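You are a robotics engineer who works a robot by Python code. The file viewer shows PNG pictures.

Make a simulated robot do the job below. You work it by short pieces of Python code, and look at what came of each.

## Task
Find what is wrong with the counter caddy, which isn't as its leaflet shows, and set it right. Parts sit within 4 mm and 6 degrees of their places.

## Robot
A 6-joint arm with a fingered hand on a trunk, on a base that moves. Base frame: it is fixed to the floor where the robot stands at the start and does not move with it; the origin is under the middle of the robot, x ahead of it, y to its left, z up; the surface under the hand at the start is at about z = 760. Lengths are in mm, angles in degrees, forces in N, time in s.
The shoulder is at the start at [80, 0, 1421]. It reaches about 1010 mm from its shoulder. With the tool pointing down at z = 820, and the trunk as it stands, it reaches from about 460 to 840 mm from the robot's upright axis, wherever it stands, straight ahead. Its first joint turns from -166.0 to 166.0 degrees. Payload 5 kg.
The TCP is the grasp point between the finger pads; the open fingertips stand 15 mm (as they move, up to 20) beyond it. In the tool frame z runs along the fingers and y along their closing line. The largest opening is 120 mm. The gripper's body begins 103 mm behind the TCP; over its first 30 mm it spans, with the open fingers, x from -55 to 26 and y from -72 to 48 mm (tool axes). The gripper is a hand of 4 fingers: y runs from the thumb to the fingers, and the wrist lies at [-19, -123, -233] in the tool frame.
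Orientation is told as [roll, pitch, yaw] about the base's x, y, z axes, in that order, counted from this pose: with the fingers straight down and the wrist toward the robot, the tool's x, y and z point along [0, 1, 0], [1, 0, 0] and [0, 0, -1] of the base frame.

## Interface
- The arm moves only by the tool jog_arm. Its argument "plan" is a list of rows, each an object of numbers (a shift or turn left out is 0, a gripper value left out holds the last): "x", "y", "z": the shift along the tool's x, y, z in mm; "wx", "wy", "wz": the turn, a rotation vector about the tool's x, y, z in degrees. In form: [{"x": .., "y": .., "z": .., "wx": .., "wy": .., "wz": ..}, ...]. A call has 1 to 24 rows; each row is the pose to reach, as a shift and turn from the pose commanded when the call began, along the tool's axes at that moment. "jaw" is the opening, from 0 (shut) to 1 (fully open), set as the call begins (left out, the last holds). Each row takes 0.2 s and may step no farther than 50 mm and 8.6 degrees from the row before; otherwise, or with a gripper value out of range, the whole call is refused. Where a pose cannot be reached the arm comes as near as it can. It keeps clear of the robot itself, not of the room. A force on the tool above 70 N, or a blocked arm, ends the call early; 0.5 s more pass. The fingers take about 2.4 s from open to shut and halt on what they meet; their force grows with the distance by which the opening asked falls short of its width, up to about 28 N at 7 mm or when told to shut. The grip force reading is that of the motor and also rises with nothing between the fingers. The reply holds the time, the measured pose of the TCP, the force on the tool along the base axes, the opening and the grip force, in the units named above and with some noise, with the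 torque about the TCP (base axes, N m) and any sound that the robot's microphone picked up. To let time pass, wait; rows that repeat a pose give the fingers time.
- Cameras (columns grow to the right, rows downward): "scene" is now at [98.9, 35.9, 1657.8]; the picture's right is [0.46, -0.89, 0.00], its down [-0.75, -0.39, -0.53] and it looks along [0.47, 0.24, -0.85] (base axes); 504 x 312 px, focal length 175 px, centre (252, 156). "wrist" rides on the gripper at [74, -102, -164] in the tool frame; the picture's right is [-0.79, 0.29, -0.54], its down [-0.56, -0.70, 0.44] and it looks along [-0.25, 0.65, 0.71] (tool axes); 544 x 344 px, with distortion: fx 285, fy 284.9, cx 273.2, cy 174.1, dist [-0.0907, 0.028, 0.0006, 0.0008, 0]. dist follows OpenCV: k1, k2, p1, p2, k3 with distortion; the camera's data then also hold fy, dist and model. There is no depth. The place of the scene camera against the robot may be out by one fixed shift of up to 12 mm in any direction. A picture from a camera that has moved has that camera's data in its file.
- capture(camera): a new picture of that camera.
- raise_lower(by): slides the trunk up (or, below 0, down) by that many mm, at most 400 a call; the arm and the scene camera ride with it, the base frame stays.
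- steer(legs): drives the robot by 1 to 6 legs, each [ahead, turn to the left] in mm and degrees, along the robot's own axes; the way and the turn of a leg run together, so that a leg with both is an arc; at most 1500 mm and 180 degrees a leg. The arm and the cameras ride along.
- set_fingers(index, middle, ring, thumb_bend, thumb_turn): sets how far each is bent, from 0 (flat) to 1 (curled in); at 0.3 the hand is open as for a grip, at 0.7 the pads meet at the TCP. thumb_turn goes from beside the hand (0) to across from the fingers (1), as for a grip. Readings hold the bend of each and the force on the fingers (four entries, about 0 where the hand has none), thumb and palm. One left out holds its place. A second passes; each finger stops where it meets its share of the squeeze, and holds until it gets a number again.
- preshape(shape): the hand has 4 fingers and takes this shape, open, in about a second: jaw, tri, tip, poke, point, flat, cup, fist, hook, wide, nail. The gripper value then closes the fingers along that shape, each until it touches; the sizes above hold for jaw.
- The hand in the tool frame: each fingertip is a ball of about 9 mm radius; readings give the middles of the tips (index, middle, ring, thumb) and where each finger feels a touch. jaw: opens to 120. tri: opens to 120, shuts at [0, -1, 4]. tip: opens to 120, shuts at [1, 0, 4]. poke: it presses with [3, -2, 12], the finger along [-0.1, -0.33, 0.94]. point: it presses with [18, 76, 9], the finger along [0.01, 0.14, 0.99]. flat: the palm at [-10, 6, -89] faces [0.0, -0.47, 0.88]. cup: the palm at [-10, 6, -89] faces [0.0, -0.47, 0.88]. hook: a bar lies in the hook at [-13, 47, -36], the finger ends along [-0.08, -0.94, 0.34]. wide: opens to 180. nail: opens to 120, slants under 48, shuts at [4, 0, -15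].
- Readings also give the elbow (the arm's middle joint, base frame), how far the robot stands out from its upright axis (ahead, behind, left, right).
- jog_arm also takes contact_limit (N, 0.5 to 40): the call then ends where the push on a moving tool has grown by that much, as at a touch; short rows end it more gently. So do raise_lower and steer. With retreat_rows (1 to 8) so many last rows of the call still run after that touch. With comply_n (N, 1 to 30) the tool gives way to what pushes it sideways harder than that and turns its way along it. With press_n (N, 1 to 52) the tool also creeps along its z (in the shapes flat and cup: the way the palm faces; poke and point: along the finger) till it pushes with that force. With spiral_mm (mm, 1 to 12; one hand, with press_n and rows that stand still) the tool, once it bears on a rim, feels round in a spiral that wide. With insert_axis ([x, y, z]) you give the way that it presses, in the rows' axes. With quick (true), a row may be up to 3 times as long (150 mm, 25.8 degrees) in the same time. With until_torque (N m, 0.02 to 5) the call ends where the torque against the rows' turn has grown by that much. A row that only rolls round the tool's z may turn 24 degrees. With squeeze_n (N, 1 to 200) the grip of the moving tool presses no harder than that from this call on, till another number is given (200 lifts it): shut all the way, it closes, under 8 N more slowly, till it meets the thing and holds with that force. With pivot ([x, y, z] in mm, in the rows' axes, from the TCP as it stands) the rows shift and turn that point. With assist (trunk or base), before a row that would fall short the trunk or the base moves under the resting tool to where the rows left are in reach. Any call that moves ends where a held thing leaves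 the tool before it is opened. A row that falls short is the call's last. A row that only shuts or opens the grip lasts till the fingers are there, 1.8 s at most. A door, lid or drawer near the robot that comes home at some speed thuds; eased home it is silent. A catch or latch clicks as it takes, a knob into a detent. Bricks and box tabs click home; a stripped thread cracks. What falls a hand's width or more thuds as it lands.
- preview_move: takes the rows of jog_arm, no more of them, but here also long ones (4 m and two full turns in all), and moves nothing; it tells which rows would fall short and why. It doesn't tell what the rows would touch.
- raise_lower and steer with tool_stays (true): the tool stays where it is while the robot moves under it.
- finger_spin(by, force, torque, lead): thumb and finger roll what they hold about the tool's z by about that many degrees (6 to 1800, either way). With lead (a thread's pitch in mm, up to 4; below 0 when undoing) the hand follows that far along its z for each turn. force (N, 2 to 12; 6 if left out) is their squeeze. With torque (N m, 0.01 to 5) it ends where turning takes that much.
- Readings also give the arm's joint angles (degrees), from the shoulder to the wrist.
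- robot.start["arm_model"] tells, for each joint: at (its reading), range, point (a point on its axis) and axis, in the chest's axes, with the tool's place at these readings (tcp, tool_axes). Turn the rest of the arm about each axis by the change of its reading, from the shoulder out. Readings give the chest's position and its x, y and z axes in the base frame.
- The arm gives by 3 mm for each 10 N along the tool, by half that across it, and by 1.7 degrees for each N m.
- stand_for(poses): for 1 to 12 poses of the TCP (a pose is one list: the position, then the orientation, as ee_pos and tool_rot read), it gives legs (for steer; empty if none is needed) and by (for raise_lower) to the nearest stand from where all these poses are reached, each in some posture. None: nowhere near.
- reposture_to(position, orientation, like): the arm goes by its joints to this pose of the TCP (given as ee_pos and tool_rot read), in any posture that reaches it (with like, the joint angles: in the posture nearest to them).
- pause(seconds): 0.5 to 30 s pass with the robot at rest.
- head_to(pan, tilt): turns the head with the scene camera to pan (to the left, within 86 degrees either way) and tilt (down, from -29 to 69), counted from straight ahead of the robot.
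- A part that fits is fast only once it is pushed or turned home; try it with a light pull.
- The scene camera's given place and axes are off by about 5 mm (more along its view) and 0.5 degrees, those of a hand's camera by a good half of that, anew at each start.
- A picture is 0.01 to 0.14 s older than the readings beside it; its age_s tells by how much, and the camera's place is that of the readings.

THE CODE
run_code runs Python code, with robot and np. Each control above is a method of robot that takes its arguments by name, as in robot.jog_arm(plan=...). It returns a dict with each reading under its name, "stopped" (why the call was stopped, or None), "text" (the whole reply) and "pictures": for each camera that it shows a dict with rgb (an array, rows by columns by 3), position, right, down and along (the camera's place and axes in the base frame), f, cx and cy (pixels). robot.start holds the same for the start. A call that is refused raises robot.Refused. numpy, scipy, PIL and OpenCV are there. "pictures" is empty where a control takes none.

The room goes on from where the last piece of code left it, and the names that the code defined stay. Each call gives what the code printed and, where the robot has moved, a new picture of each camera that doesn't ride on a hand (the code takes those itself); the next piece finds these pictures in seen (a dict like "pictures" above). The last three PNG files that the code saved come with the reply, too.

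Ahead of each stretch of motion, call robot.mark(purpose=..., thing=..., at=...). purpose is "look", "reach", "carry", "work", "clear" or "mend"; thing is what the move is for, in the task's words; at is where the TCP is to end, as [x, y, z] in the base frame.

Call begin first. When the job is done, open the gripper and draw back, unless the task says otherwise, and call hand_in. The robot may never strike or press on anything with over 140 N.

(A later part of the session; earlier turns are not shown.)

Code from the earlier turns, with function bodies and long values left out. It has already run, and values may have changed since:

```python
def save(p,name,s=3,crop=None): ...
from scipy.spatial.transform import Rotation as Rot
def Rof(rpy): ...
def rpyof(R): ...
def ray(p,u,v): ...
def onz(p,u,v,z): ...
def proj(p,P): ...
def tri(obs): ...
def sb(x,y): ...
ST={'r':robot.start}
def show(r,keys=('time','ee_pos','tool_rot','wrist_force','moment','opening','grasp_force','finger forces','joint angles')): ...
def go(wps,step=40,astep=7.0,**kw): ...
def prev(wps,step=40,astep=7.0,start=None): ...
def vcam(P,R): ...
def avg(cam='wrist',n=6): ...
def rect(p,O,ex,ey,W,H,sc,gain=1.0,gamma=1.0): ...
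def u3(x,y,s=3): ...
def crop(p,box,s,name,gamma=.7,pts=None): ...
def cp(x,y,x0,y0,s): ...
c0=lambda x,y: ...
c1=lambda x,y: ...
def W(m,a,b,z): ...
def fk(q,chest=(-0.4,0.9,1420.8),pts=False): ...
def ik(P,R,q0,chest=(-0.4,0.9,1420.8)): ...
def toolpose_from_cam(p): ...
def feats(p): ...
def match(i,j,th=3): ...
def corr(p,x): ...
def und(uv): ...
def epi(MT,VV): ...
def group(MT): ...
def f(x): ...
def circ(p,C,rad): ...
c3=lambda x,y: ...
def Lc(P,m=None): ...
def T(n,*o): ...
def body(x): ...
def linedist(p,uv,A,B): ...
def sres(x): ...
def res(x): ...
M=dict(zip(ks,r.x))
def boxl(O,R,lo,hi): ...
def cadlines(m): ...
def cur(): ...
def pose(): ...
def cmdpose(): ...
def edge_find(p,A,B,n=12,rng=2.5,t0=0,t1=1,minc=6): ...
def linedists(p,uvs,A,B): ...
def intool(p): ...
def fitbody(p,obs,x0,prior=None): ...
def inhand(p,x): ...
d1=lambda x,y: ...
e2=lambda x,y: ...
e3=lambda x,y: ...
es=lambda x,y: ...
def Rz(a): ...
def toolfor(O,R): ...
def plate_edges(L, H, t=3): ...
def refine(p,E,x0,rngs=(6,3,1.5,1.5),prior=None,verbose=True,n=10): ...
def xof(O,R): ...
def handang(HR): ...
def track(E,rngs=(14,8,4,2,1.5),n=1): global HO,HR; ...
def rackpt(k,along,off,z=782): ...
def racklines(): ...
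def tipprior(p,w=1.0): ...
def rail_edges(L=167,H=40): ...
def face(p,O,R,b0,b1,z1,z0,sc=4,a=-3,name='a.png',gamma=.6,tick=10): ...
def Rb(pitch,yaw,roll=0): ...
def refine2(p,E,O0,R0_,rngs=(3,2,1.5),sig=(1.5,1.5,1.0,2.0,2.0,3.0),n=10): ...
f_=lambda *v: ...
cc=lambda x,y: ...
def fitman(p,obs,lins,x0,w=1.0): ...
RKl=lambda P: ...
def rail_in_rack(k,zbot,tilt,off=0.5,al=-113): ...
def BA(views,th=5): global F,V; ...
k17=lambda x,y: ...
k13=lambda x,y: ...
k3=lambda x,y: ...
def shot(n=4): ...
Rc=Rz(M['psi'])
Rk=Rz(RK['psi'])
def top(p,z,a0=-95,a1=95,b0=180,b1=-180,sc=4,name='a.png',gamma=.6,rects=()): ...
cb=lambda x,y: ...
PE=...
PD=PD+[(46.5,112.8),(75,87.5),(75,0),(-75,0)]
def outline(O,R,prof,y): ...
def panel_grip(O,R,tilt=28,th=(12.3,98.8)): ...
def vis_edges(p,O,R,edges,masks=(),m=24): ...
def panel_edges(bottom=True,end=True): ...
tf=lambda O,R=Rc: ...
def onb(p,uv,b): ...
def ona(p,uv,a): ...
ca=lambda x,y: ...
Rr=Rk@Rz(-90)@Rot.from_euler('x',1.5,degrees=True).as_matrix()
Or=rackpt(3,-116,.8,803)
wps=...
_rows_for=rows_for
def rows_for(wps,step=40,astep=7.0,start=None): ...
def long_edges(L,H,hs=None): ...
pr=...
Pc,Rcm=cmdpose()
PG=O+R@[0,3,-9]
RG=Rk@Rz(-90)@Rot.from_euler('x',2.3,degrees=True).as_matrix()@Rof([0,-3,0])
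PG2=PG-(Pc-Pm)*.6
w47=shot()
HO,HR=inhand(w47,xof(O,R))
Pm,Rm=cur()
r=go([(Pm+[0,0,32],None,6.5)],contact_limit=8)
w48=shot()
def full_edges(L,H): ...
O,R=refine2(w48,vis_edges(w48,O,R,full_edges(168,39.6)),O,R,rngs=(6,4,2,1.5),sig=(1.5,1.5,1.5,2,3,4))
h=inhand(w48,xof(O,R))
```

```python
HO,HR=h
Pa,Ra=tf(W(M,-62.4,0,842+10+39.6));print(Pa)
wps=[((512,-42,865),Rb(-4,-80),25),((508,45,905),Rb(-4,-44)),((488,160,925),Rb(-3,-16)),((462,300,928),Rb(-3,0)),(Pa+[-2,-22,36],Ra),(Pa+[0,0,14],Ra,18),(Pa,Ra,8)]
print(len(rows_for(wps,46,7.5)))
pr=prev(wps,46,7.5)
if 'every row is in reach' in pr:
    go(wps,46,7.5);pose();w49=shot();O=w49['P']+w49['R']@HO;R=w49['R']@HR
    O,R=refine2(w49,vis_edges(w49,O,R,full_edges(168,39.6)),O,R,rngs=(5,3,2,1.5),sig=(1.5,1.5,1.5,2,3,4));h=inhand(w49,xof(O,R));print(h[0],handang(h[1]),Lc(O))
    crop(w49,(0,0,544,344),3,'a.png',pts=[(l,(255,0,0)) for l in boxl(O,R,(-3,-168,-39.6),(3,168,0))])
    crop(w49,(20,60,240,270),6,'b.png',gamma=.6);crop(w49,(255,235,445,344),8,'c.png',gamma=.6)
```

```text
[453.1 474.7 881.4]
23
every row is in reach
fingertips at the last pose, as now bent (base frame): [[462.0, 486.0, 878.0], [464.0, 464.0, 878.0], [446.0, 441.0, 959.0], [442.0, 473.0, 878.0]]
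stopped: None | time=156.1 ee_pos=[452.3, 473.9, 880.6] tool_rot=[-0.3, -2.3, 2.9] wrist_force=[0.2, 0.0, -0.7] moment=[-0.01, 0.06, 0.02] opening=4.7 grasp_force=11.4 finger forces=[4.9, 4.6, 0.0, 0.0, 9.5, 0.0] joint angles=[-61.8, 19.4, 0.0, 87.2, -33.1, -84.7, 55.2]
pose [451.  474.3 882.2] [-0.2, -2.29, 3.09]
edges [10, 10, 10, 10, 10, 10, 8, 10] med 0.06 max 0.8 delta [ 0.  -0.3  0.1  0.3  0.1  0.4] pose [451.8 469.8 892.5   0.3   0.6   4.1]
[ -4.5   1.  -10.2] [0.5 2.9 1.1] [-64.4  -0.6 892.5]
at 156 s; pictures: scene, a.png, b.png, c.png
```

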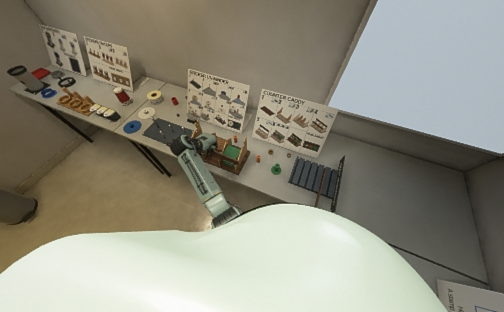

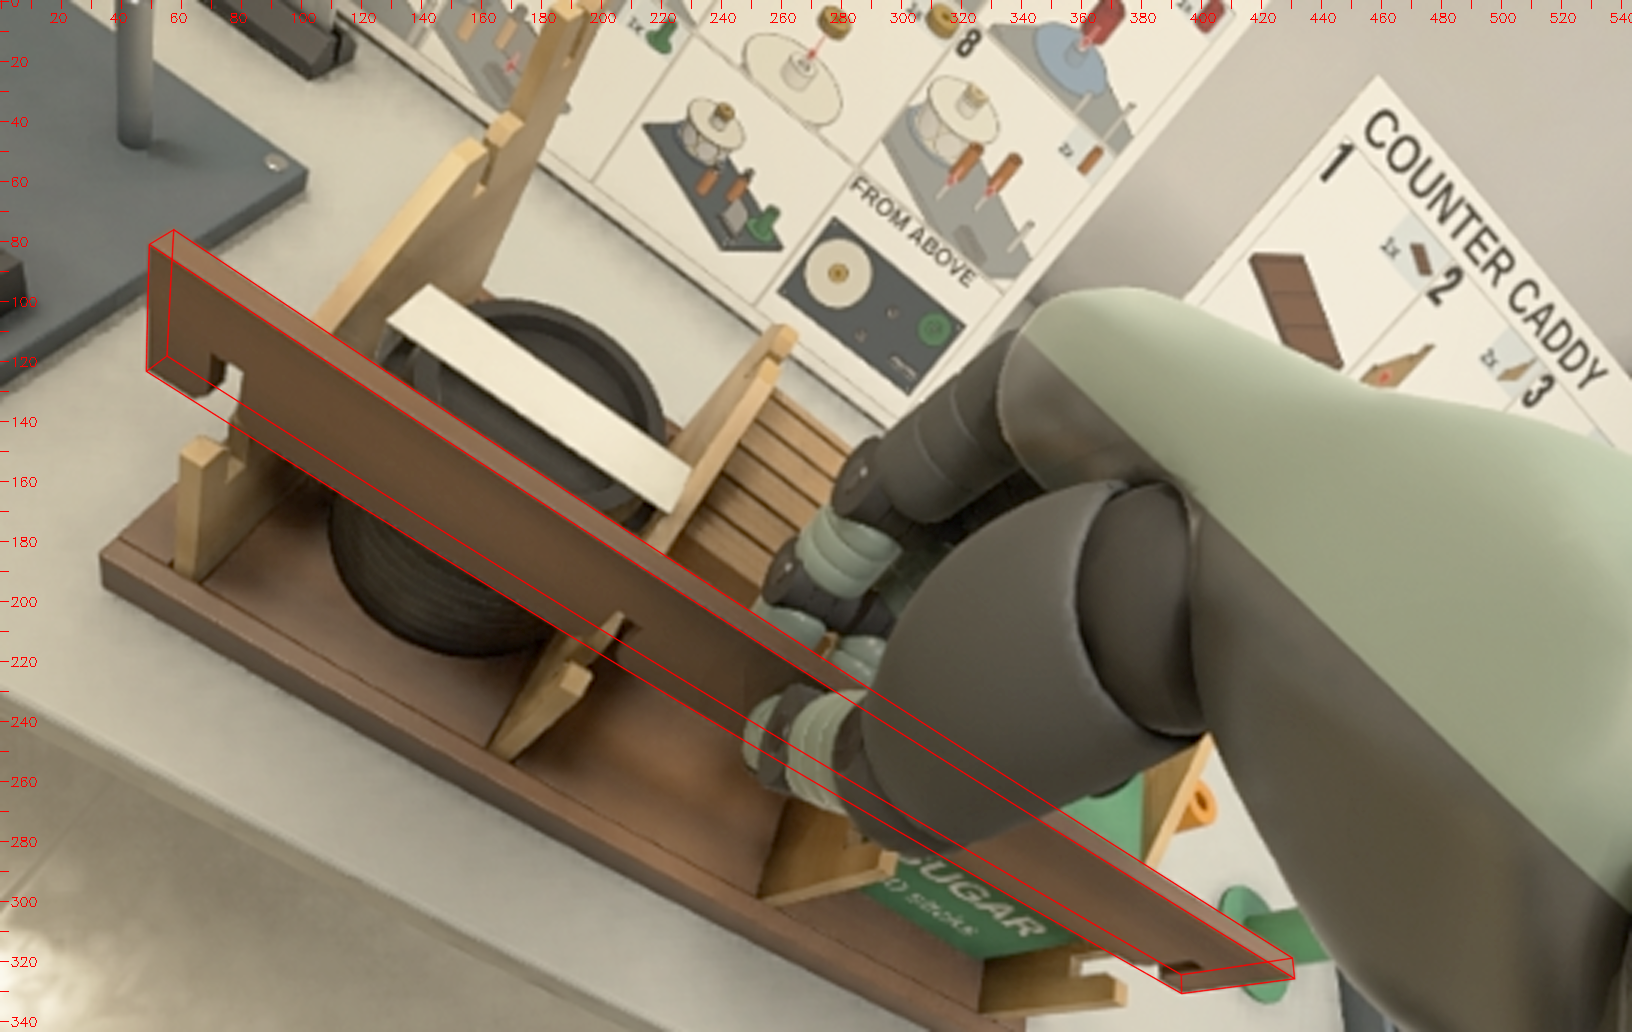

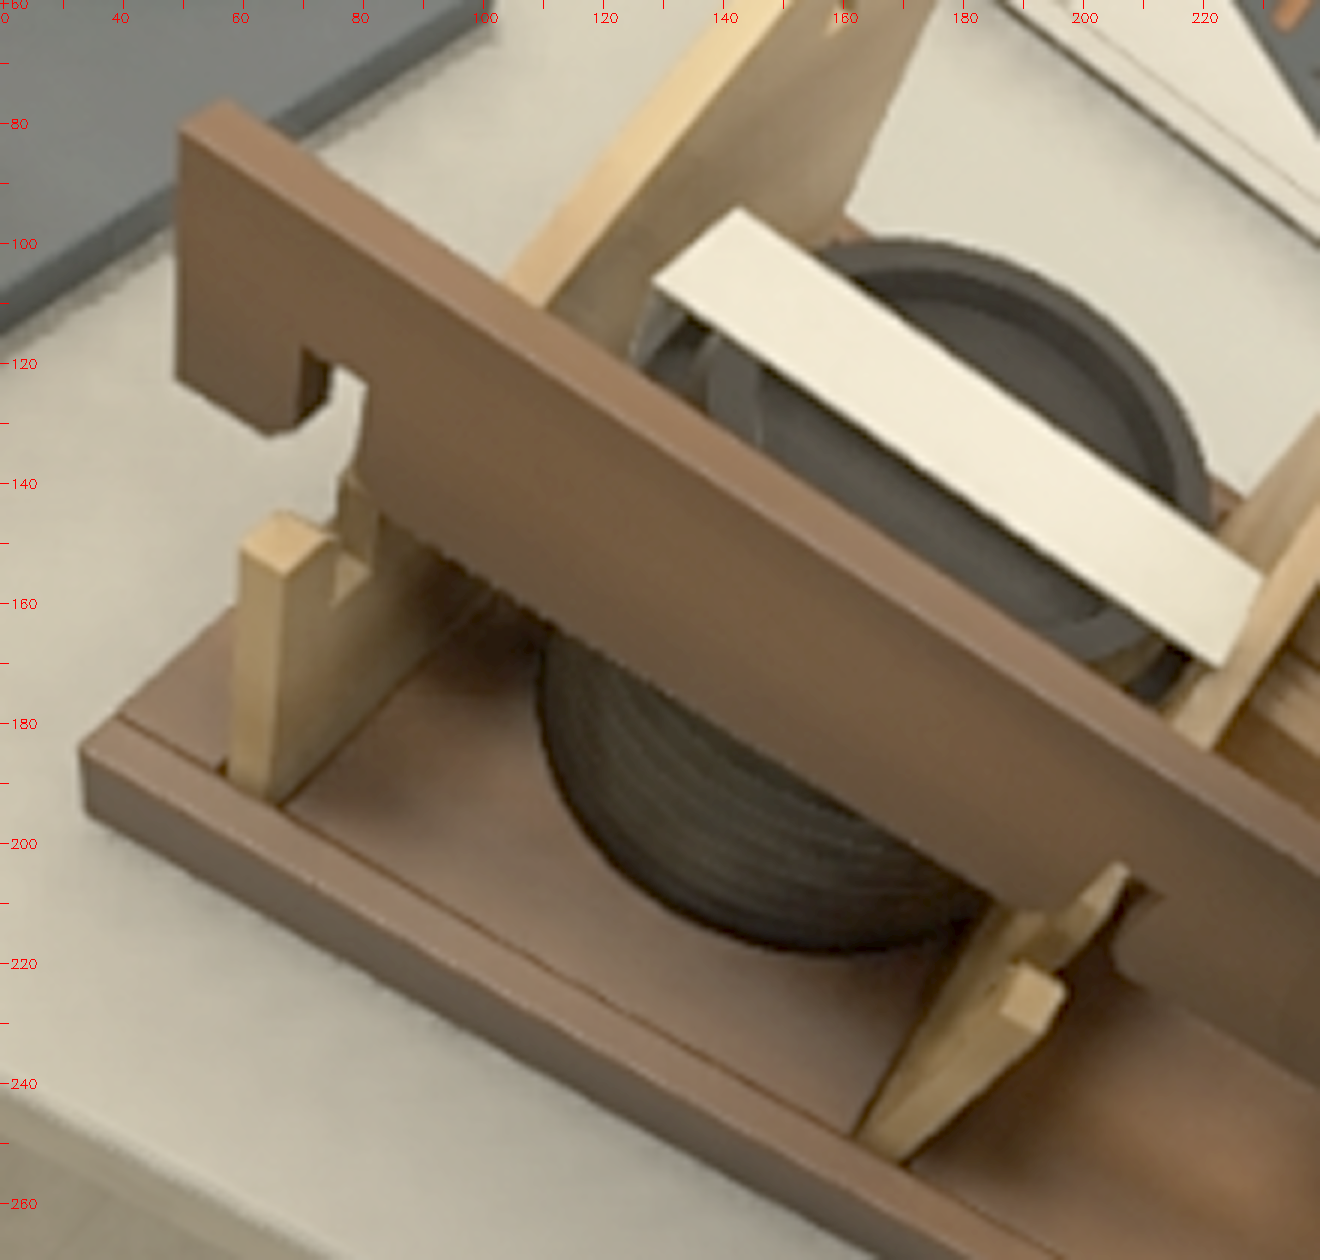

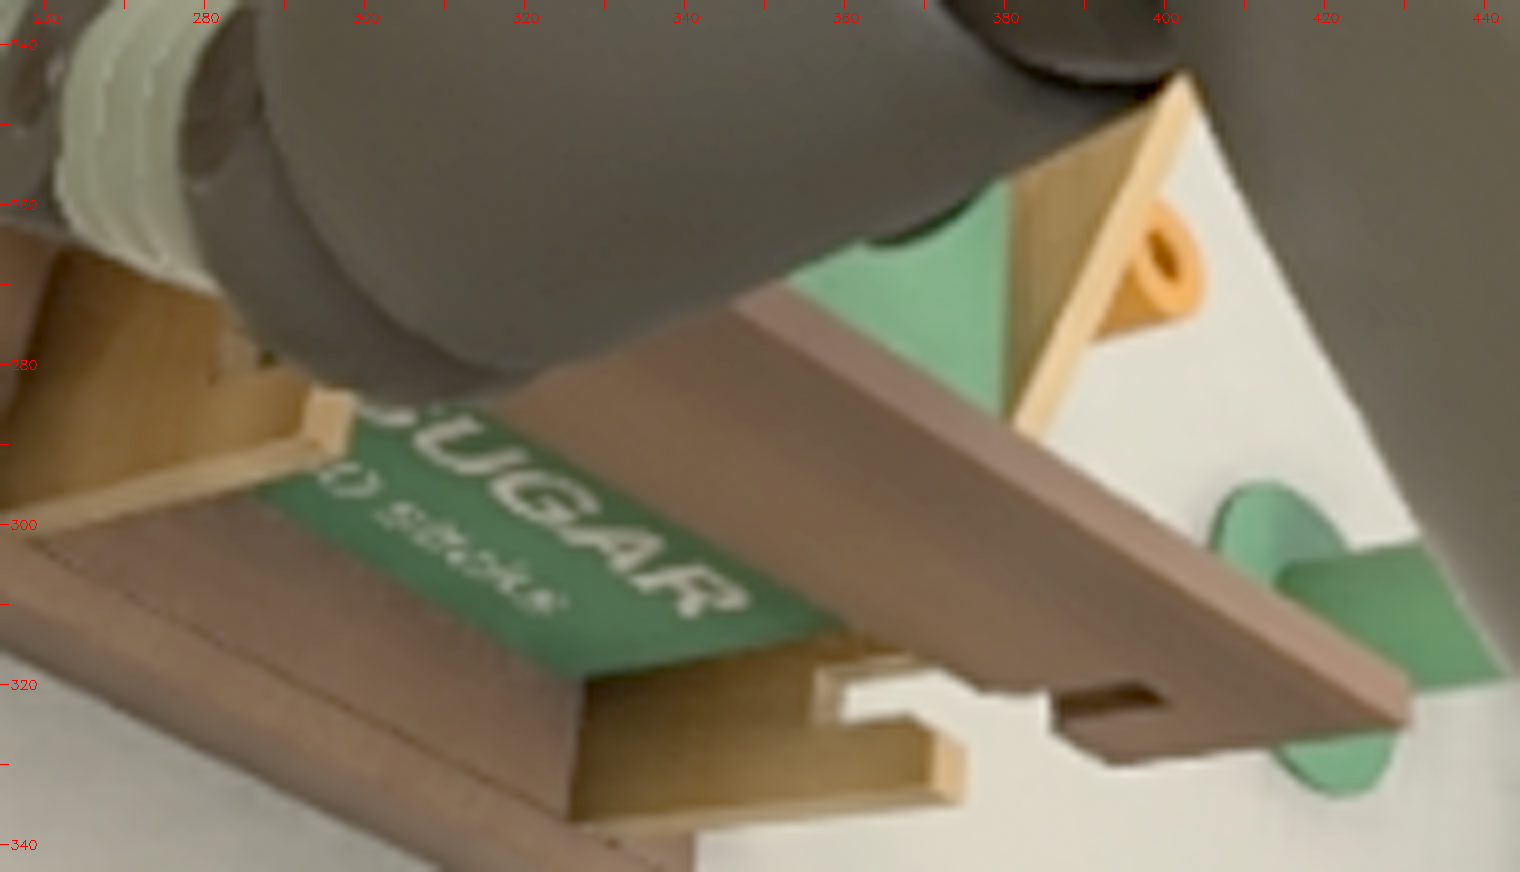

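```python
cb=lambda x,y:cp(x,y,20,60,6);cc=lambda x,y:cp(x,y,255,235,8)
for n,f,a_,b_,fa,fb in[('L end',cb,(240,543),(280,574),(226,775),(272,802)),('L div',cb,(1000,1008),(1041,1035),(858,1140),(898,1166)),('R div',cc,(303,436),(345,456),(0,515),(30,535)),('R end',cc,(932,792),(965,804),(570,822),(602,838))]:
    print(n,'tab top',Lc(onz(w49,*f(*a_),841.5)),Lc(onz(w49,*f(*b_),841.5)),'foot',Lc(onz(w49,*f(*fa),783)),Lc(onz(w49,*f(*fb),783)))
print('rail slots',[Lc(O+R@[0,b,-39.6]) for b in(149.7,49.8,-49.8,-149.7)])
print('rail slot tops seen',ona(w49,cb(303,343),-67.4-1.2),ona(w49,cb(368,385),-67.4-1.2),ona(w49,cb(1120,864),-67.8),ona(w49,cb(1165,895),-67.8),ona(w49,cc(1135,682),-66.2),ona(w49,cc(1172,703),-66.2))
```

```text
L end tab top [-75.  154.4 841.5] [-75.6 149.  841.5] foot [-76.4 154.2 783. ] [-76.3 147.4 783. ]
L div tab top [-74.8  52.9 841.5] [-75.1  46.7 841.5] foot [-75.9  54.  783. ] [-76.4  46.9 783. ]
R div tab top [-74.5 -50.6 841.5] [-74.1 -56.3 841.5] foot [-74.8 -48.  783. ] [-75.3 -52.8 783. ]
R end tab top [ -75.  -149.2  841.5] [ -74.3 -155.   841.5] foot [ -75.9 -144.7  783. ] [ -75.8 -150.8  783. ]
rail slots [array([-66.1, 149.3, 853.6]), array([-65.2,  49.4, 853.1]), array([-64.4, -50.2, 852.7]), array([ -63.5, -150.1,  852.2])]
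rail slot tops seen [-68.6 153.5 873.8] [-68.6 146.1 873.8] [-67.8  53.2 873.5] [-67.8  46.9 873. ] [ -66.2 -147.5  871.5] [ -66.2 -153.8  871.7]
at 156 s; pictures: none, as the robot has not moved
```

```python
HO,HR=h
Rx=lambda a:Rot.from_euler('x',a,degrees=True).as_matrix()
wps=[(*tf(W(M,-61.8,-2.0,888),Rc@Rx(1.5)),3),(*tf(W(M,-61.8,-2.0,880),Rc@Rx(1.5)),3),(*tf(W(M,-61.8,0.5,877),Rc@Rx(1.3)),2),(*tf(W(M,-61.8,0,868),Rc),3),(*tf(W(M,-61.8,0,841),Rc),3.5)]
print(len(rows_for(wps,3,1)))
r=go(wps,astep=1,contact_limit=5);pose();w50=shot();print(r.get('touch'));O=w50['P']+w50['R']@HO;R=w50['R']@HR;print(Lc(O))
O,R=refine2(w50,vis_edges(w50,O,R,full_edges(168,39.6)),O,R,rngs=(5,3,2,1.5),sig=(1.5,1.5,1.5,2,3,4));h=inhand(w50,xof(O,R));print(h[0],handang(h[1]),Lc(O),Lc(O+R@[0,150,0]),Lc(O+R@[0,-150,0]))
crop(w50,(0,0,544,344),3,'a.png',pts=[(l,(255,0,0)) for l in boxl(O,R,(-3,-168,-39.6),(3,168,0))])
```

```text
19
stopped: stopped in row 16: the force on the tool changed by as much as was asked; the commanded pose now lies on the row's line, as far along as the tool got | time=159.7 ee_pos=[454.2, 475.5, 848.5] tool_rot=[-0.1, -3.0, 2.6] wrist_force=[-0.5, 0.1, -1.3] moment=[0.03, 0.01, 0.0] opening=2.9 grasp_force=12.2 finger forces=[4.9, 4.3, 0.1, 0.1, 10.4, 0.1] joint angles=[-61.8, 19.1, 0.0, 81.9, -34.2, -79.8, 58.9]
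pose [455.5 474.5 849.5] [-0.04, -2.99, 2.75]
[[9.5, 3.1, 4.0], [-11.6, 4.0, 4.1], None, [-0.3, -1.6, 4.2]]
[-60.   -0.6 859.7]
edges [9, 10, 10, 9, 10, 9, 10, 9] med 0.07 max 1.0 delta [-0.3  0.1 -0.4 -1.1  0.1  0.1] pose [455.9 470.2 859.3  -0.7  -0.    3.9]
[-4.4  0.7 -9.8] [-0.6  3.   1.1] [-60.3  -0.5 859.3] [-61.  149.5 857.4] [ -59.7 -150.5  861.1]
at 160 s; pictures: scene, a.png
```

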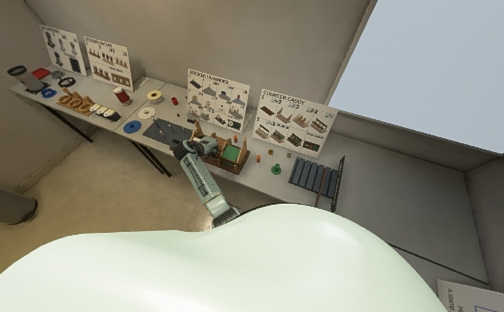

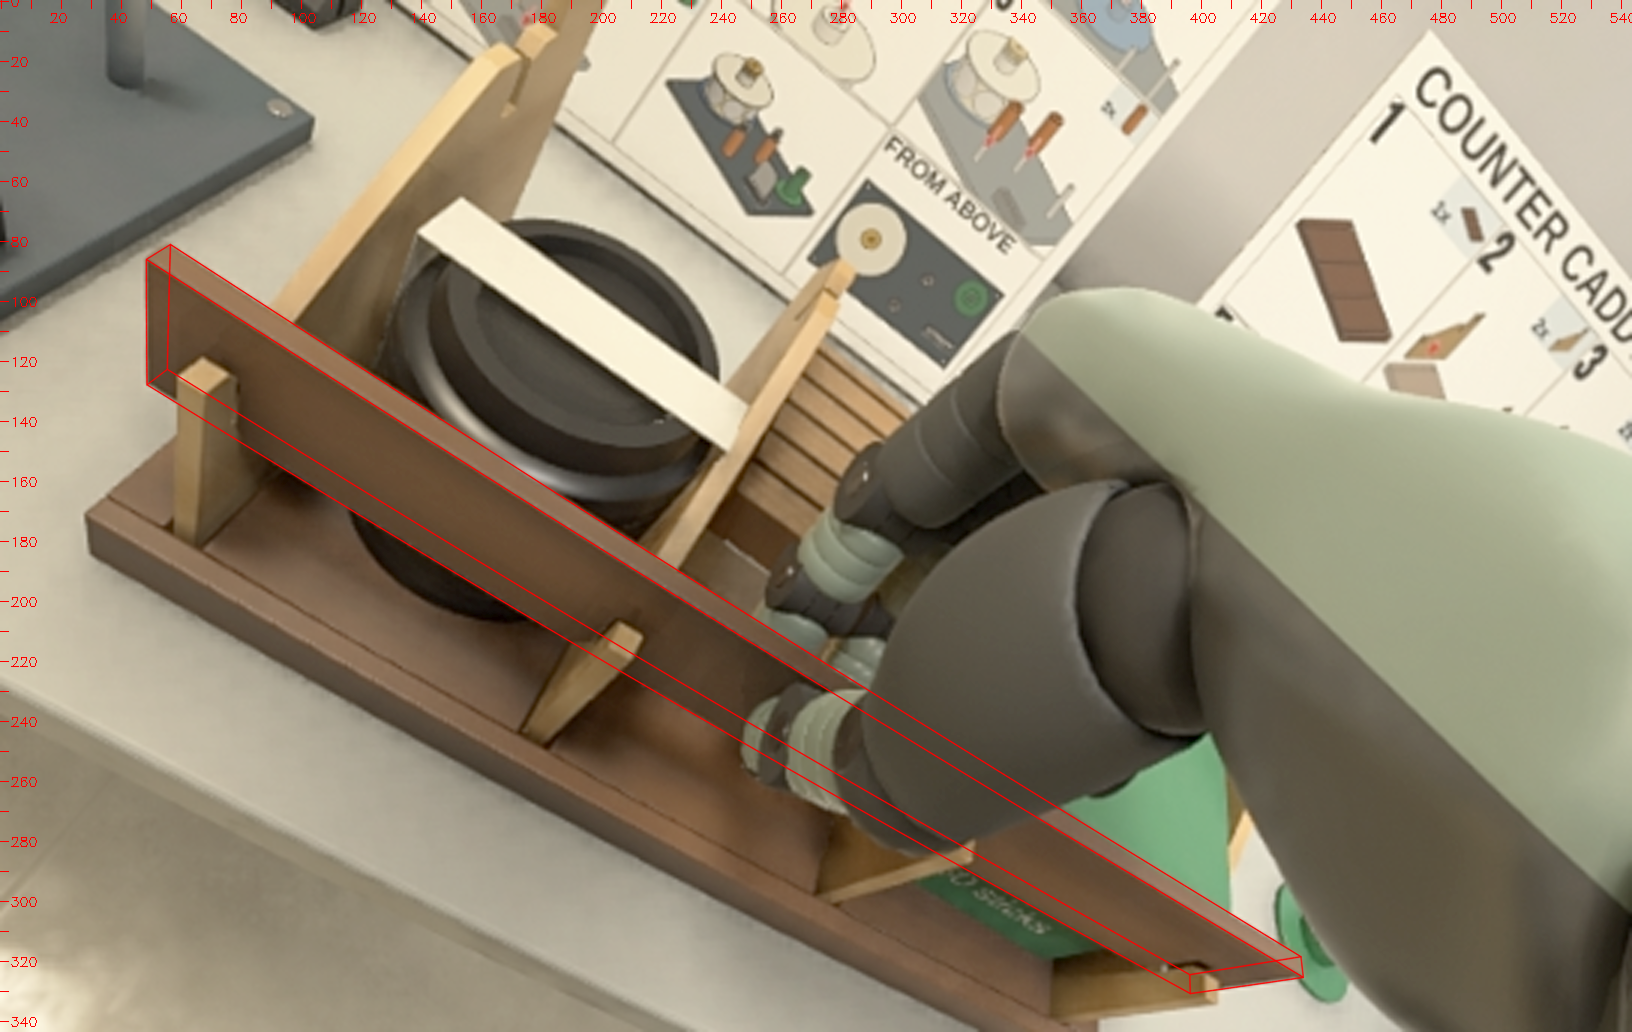

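```python
Pm,Rm=cur();Rt=Rz(-0.35)@Rm
r=go([(Pm+Rc@[-2.2,0.3,0],Rt),(Pm+Rc@[-2.2,0.3,-19],Rt,3)],contact_limit=6);pose();w51=shot();print(r.get('touch'));O=w51['P']+w51['R']@HO;R=w51['R']@HR;print(Lc(O))
O,R=refine2(w51,vis_edges(w51,O,R,full_edges(168,39.6)),O,R,rngs=(5,3,2,1.5),sig=(1.5,1.5,1.5,2,3,4));h=inhand(w51,xof(O,R));print(h[0],handang(h[1]),Lc(O),Lc(O+R@[0,150,0]),Lc(O+R@[0,-150,0]))
crop(w51,(0,0,544,344),3,'a.png',pts=[(l,(255,0,0)) for l in boxl(O,R,(-3,-168,-39.6),(3,168,0))])
```

```text
stopped: stopped in row 8: the force on the tool changed by as much as was asked; the commanded pose now lies on the row's line, as far along as the tool got | time=162.2 ee_pos=[453.5, 474.3, 832.6] tool_rot=[-0.6, -3.2, 2.2] wrist_force=[0.7, -0.4, 1.2] moment=[0.02, -0.02, -0.01] opening=2.9 grasp_force=11.6 finger forces=[5.8, 4.9, 0.1, 0.0, 10.1, 0.1] joint angles=[-62.2, 19.1, 0.0, 79.1, -35.1, -78.2, 61.0]
pose [452.8 473.9 833.8] [-0.44, -3.16, 2.2]
[[10.5, 2.9, 4.2], [-11.4, 4.1, 3.4], None, [-0.3, -1.5, 3.7]]
[-62.8  -1.  844.1]
edges [10, 9, 10, 7, 10, 7, 10, 7] med 0.12 max 0.5 delta [-1.9 -0.7  2.3 -0.2 -0.3  0.2] pose [451.5 468.8 846.4  -0.2  -0.6   3.4]
[ -5.2  -0.8 -12.6] [0.3 2.6 1.2] [-64.8  -1.6 846.4] [-64.1 148.4 845.9] [ -65.4 -151.6  846.9]
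at 162 s; pictures: scene, a.png
```

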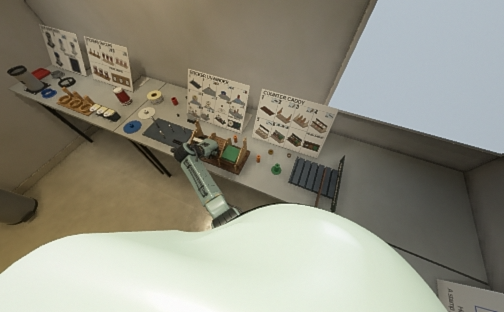

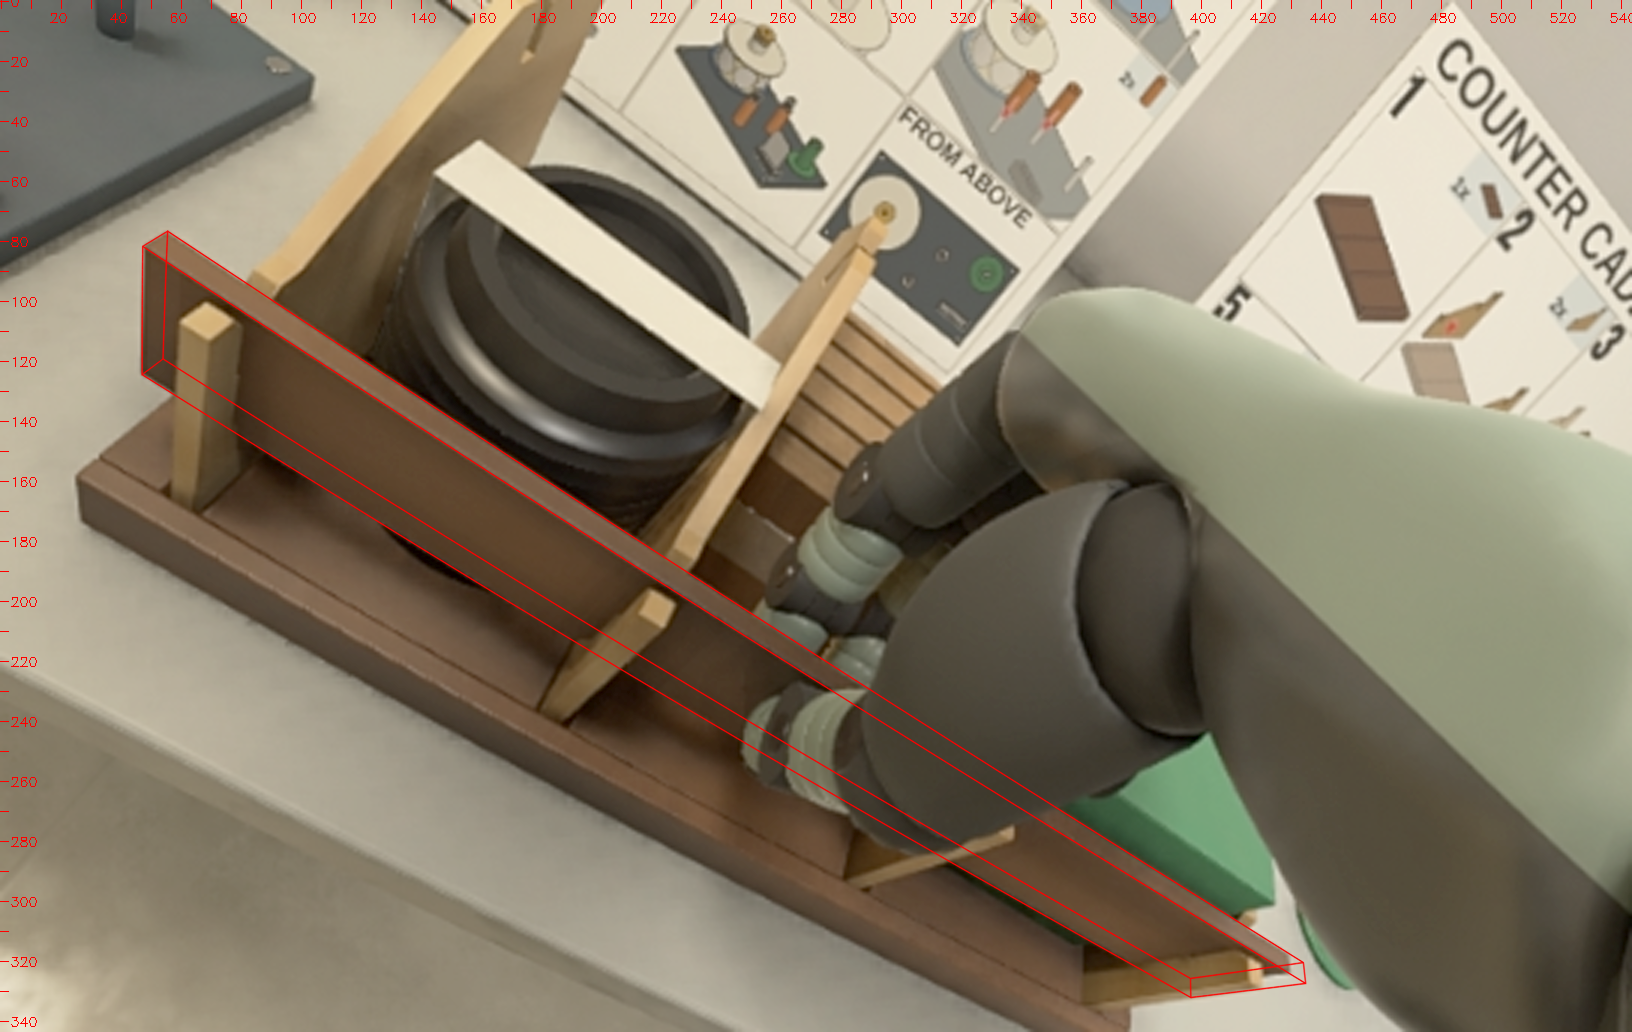

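```python
import inspect
print(cur(), cmdpose())
```

```text
(array([452.8, 473.9, 833.8]), array([[-0. ,  1. ,  0.1],
       [ 1. ,  0. , -0. ],
       [-0. ,  0.1, -1. ]])) (array([452.9, 474.5, 832.7]), array([[-0. ,  1. ,  0.1],
       [ 1. ,  0. , -0. ],
       [-0. ,  0.1, -1. ]]))
at 162 s; pictures: scene
```

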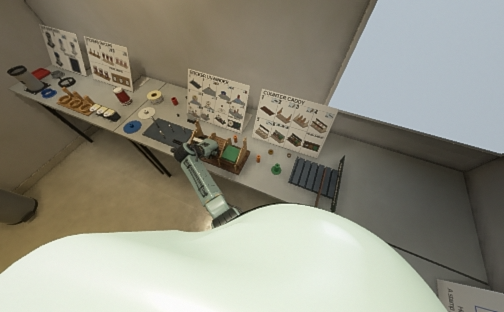

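```python
p=shot(); crop(p,(0,0,544,344),2,'a.png')
print(ST['r']['text'])
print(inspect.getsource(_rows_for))
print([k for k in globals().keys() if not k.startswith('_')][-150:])
```

```text
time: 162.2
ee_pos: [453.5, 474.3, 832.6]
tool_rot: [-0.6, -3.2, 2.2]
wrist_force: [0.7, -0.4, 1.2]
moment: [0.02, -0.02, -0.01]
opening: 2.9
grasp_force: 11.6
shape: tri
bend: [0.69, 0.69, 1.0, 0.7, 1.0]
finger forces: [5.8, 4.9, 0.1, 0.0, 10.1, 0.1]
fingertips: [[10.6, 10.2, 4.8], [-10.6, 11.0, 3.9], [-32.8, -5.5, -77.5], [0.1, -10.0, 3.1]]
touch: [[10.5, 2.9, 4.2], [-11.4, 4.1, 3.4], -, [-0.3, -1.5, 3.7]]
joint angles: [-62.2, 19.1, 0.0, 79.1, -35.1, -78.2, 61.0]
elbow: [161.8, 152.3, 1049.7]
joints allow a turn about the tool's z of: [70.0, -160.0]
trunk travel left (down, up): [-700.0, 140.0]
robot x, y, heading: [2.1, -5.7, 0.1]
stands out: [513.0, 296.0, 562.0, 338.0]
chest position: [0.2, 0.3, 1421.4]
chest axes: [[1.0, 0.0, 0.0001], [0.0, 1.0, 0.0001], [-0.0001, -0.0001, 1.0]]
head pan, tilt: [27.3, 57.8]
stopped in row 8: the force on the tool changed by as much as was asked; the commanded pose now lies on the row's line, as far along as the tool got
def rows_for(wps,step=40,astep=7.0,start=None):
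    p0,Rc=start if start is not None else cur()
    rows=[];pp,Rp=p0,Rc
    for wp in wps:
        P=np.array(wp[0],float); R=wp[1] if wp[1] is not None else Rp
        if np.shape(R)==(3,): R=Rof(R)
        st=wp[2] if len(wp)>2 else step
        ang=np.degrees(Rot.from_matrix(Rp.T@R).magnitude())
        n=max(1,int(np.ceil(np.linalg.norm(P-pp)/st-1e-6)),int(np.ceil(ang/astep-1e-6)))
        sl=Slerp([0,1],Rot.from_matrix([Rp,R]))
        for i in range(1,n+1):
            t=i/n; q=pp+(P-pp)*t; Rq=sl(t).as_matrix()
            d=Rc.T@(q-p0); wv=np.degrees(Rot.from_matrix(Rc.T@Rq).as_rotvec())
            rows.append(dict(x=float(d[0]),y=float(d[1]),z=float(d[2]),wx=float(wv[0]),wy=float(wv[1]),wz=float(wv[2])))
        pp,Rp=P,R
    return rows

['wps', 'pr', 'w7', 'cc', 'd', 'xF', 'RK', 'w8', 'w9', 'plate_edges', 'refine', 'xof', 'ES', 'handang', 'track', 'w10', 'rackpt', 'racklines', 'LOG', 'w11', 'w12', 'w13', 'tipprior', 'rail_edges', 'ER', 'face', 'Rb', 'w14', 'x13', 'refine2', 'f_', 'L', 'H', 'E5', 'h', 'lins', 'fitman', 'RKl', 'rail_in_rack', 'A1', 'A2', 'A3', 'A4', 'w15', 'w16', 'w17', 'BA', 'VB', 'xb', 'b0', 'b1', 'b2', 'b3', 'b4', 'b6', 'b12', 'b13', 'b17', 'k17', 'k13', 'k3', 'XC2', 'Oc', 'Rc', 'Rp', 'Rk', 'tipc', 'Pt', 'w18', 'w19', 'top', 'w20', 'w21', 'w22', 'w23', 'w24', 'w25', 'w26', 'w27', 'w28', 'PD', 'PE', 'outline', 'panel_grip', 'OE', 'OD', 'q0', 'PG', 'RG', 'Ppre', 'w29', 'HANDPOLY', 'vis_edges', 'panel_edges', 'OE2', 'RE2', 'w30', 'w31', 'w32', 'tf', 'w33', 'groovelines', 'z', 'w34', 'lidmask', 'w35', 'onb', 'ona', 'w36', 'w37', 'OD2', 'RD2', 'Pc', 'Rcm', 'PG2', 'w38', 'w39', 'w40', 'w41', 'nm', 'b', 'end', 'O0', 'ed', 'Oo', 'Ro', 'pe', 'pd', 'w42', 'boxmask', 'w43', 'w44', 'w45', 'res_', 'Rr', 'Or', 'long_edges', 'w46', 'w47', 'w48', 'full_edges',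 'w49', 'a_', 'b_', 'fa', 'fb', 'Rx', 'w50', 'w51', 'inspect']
at 162 s; pictures: a.png
```

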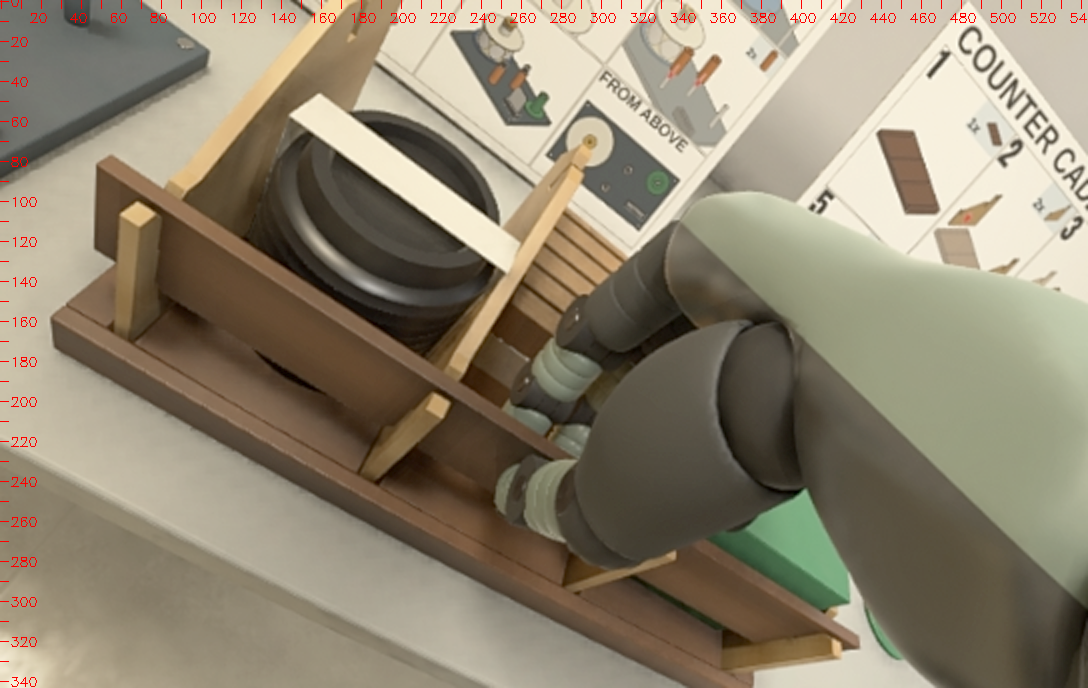

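```python
print(PD,PE)
P0,R0=cur()
robot.mark(purpose='clear',thing='front rail',at=[float(v) for v in P0+[0,0,38]])
r=go([(P0+[-.7,0,0],R0),(P0+[-1.5,0,14],R0),(P0+[0,0,38],R0)],jaw=0.11,contact_limit=12)
Rpush=Rz(3.65)@Rb(14,0)
tipl=np.array([0,69.,4.5])
def pushpose(a,b,z,R=None,tl=None):
    R=Rpush if R is None else R; tl=tipl if tl is None else tl
    return W(M,a,b,z)-R@tl
print(pushpose(80,4,878),rpyof(Rpush))
prev([(pushpose(80,4,878),Rpush),(pushpose(78,4,832),Rpush),(pushpose(32,4,832),Rpush)])
w52=shot();crop(w52,(0,0,544,344),2,'a.png')
```

```text
[(-75, 0), (-75, 72), (-68, 72), (-65.2, 69), (-65.2, 52), (-58.4, 52), (-58.4, 69), (-55.6, 72), (-48.2, 72), (17, 112.8), (26.4, 112.8), (29.3, 109.8), (29.3, 92.8), (36.2, 92.8), (36.2, 109.8), (39.1, 112.8), (46.5, 112.8), (75, 87.5), (75, 0), (-75, 0)] [(-75, 0), (-75, 72), (-68, 72), (-65.2, 69), (-65.2, 52), (-58.4, 52), (-58.4, 69), (-55.6, 72), (-48.2, 72), (17, 112.8), (26.4, 112.8), (29.3, 109.8), (29.3, 92.8), (36.2, 92.8), (36.2, 109.8), (39.1, 112.8), (44.5, 112.8), (44.5, 148.8), (54, 148.8), (56.8, 145.8), (56.8, 128.8), (63.8, 128.8), (63.8, 145.8), (66.6, 148.8), (75, 148.8), (75, 0), (-75, 0)]
stopped: None | time=165.2 ee_pos=[452.9, 474.6, 870.0] tool_rot=[-0.7, -3.2, 2.2] wrist_force=[0.2, 0.5, 0.0] moment=[0.0, -0.02, -0.05] opening=13.2 grasp_force=0.1 finger forces=[0.0, 0.0, 0.0, 0.0, 0.0, 0.0] joint angles=[-62.3, 19.4, 0.0, 84.9, -34.6, -83.3, 57.5]
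[529.1 476.7 895.4] [-0.  14.   3.7]
every row is in reach
fingertips at the last pose, as now bent (base frame): [[494.0, 485.0, 841.0], [497.0, 464.0, 841.0], [489.0, 440.0, 915.0], [464.0, 471.0, 849.0]]
at 165 s; pictures: scene, a.png
```

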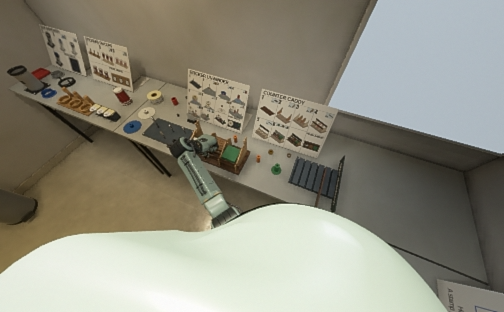

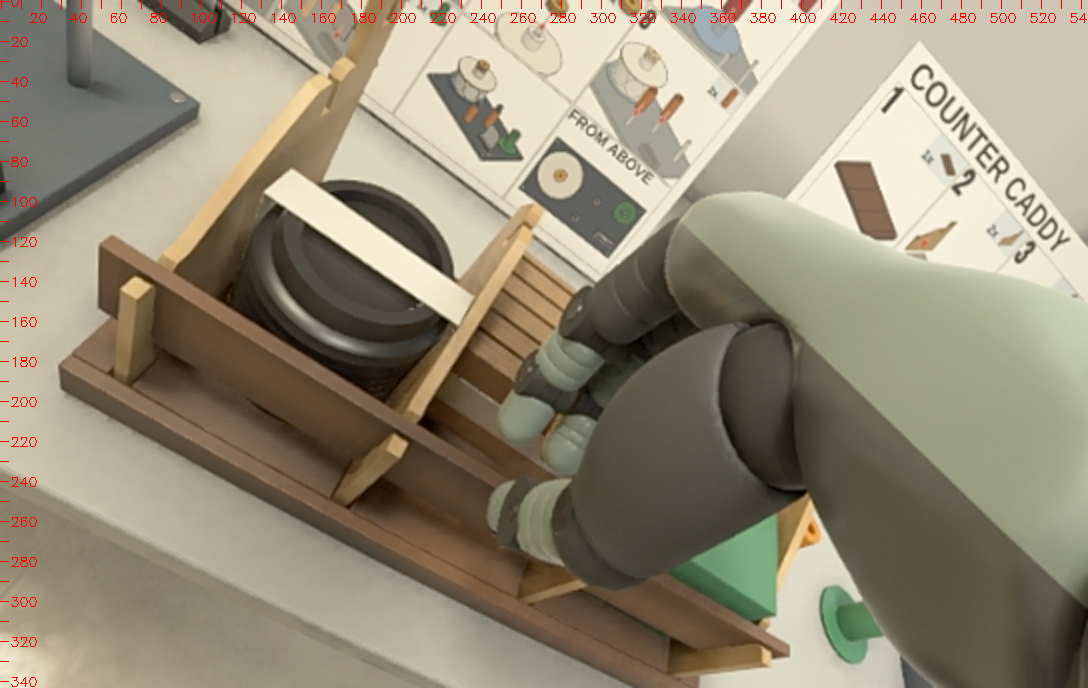

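```python
O_=W(M,-62,0,844);R_=Rc.copy()
Eg=vis_edges(w52,O_,R_,full_edges(168,39.6))
Of,Rf=refine2(w52,Eg,O_,R_)
print(Lc(Of),Rot.from_matrix(Rc.T@Rf).as_rotvec(degrees=True))
def rect3(O,R,L,H,a=-3): return np.array([O+R@v for v in [(a,L,0),(a,-L,0),(a,-L,-H),(a,L,-H),(a,L,0)]])
def dense(pl,n=8): return np.concatenate([np.linspace(pl[i],pl[i+1],n) for i in range(len(pl)-1)])
crop(w52,(20,90,220,290),5,'a.png',pts=[(dense(rect3(O_,R_,168,39.6)),(0,255,255))])
crop(w52,(250,260,420,344),6,'b.png',pts=[(dense(rect3(O_,R_,168,39.6)),(0,255,255))])
```

```text
edges [10, 10, 10, 10, 10, 5, 10, 6] med 0.12 max 1.1 delta [ 0.1 -0.1 -0.6  0.4 -0.3  0.1] pose [454.3 470.5 843.4   0.4  -0.3   3.8]
[-61.9  -0.1 843.4] [ 0.4 -0.3  0.1]
at 165 s; pictures: a.png, b.png
```

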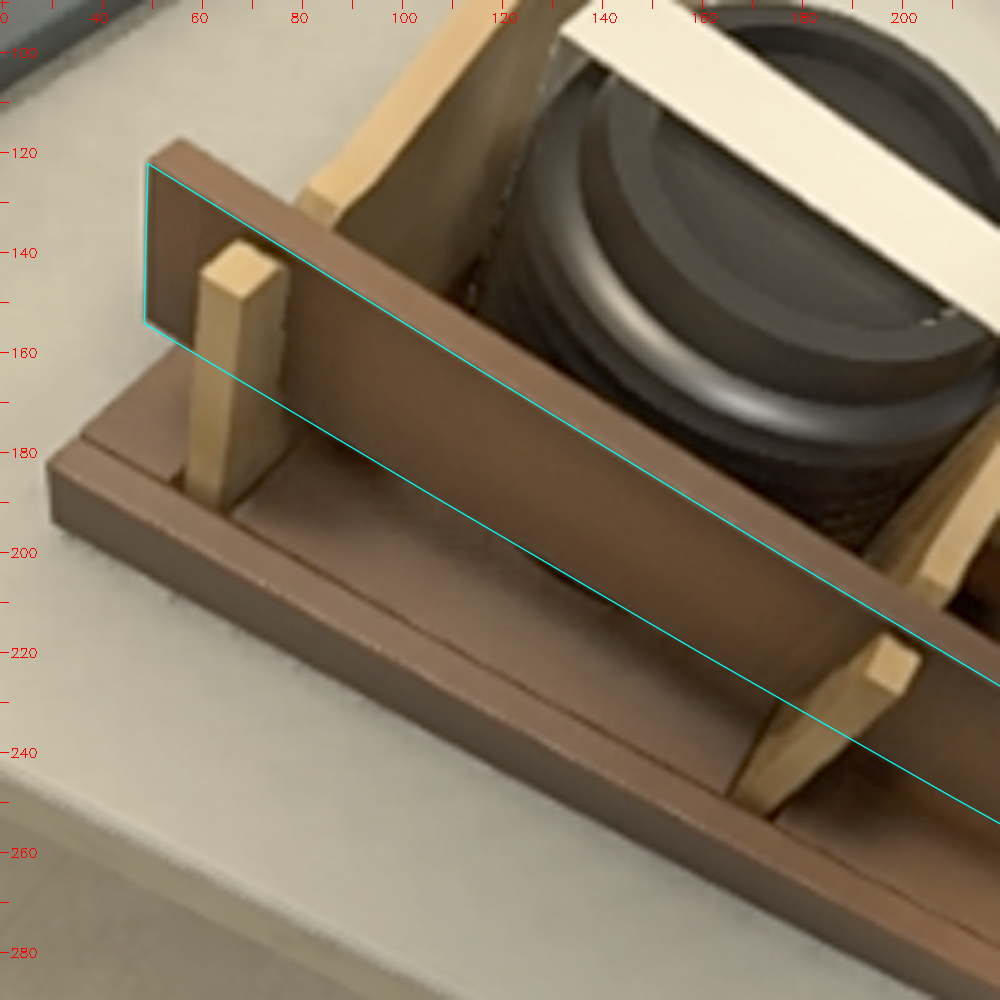

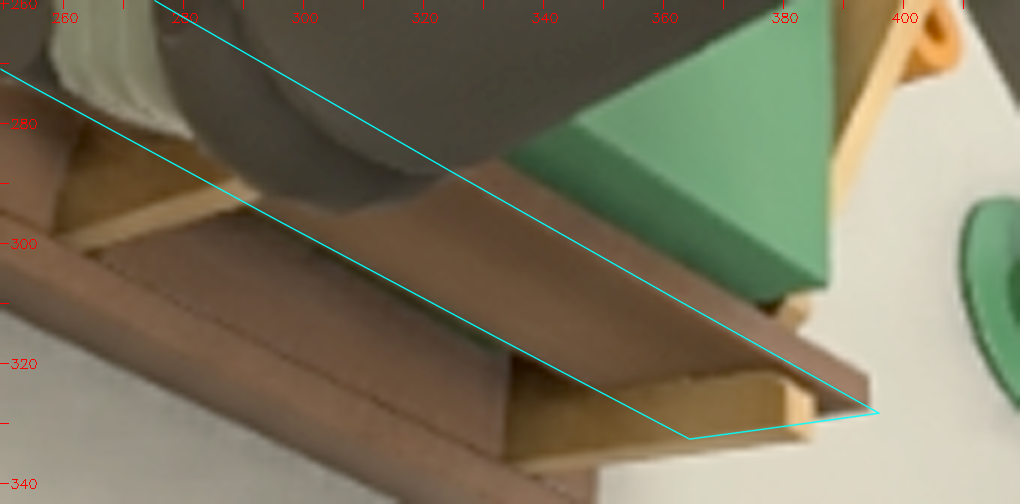

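```python
robot.mark(purpose='reach',thing='sleeves pack',at=[float(v) for v in pushpose(78,4,832)])
P0,R0=cur()
Ppre=pushpose(80,4,872)
r=go([((P0+Ppre)/2+[0,0,12],Rz(3.0)@Rb(5,0)),(Ppre,Rpush)],step=14,astep=2.5,jaw=1.0,contact_limit=None) if False else go([((P0+Ppre)/2+[0,0,12],Rz(3.0)@Rb(5,0)),(Ppre,Rpush)],step=14,astep=2.5,jaw=1.0)
print(r['fingertips'])
w53=shot();crop(w53,(0,0,544,344),2,'a.png')
top(w53,845,a0=-80,a1=130,b0=120,b1=-120,sc=4,name='b.png',rects=[(-54.7,23.6,-43.2,41.9)])
print(Lc(w53['P']),[Lc(w53['P']+w53['R']@np.array(t)) for t in r['fingertips']])
```

```text
stopped: None | time=167.4 ee_pos=[531.2, 476.0, 888.4] tool_rot=[-0.2, 10.8, 5.9] wrist_force=[0.5, 0.0, 0.3] moment=[0.01, 0.05, -0.03] opening=115.1 grasp_force=0.0 finger forces=[0.0, 0.0, 0.0, 0.0, 0.1, 0.0] joint angles=[-50.1, 31.7, 0.0, 72.5, -17.9, -85.2, 42.6]
[[11.8, 69.1, 4.1], [-10.1, 68.9, 5.0], [-33.3, -8.9, -66.2], [0.1, -69.1, 2.0]]
[ 14.1   0.8 890.1] [array([ 80.6,  15.2, 873. ]), array([ 81.1,  -6.7, 872.2]), array([ 19.3, -32.2, 956.9]), array([-54.1,  -1.8, 901.3])]
at 167 s; pictures: scene, a.png, b.png
```

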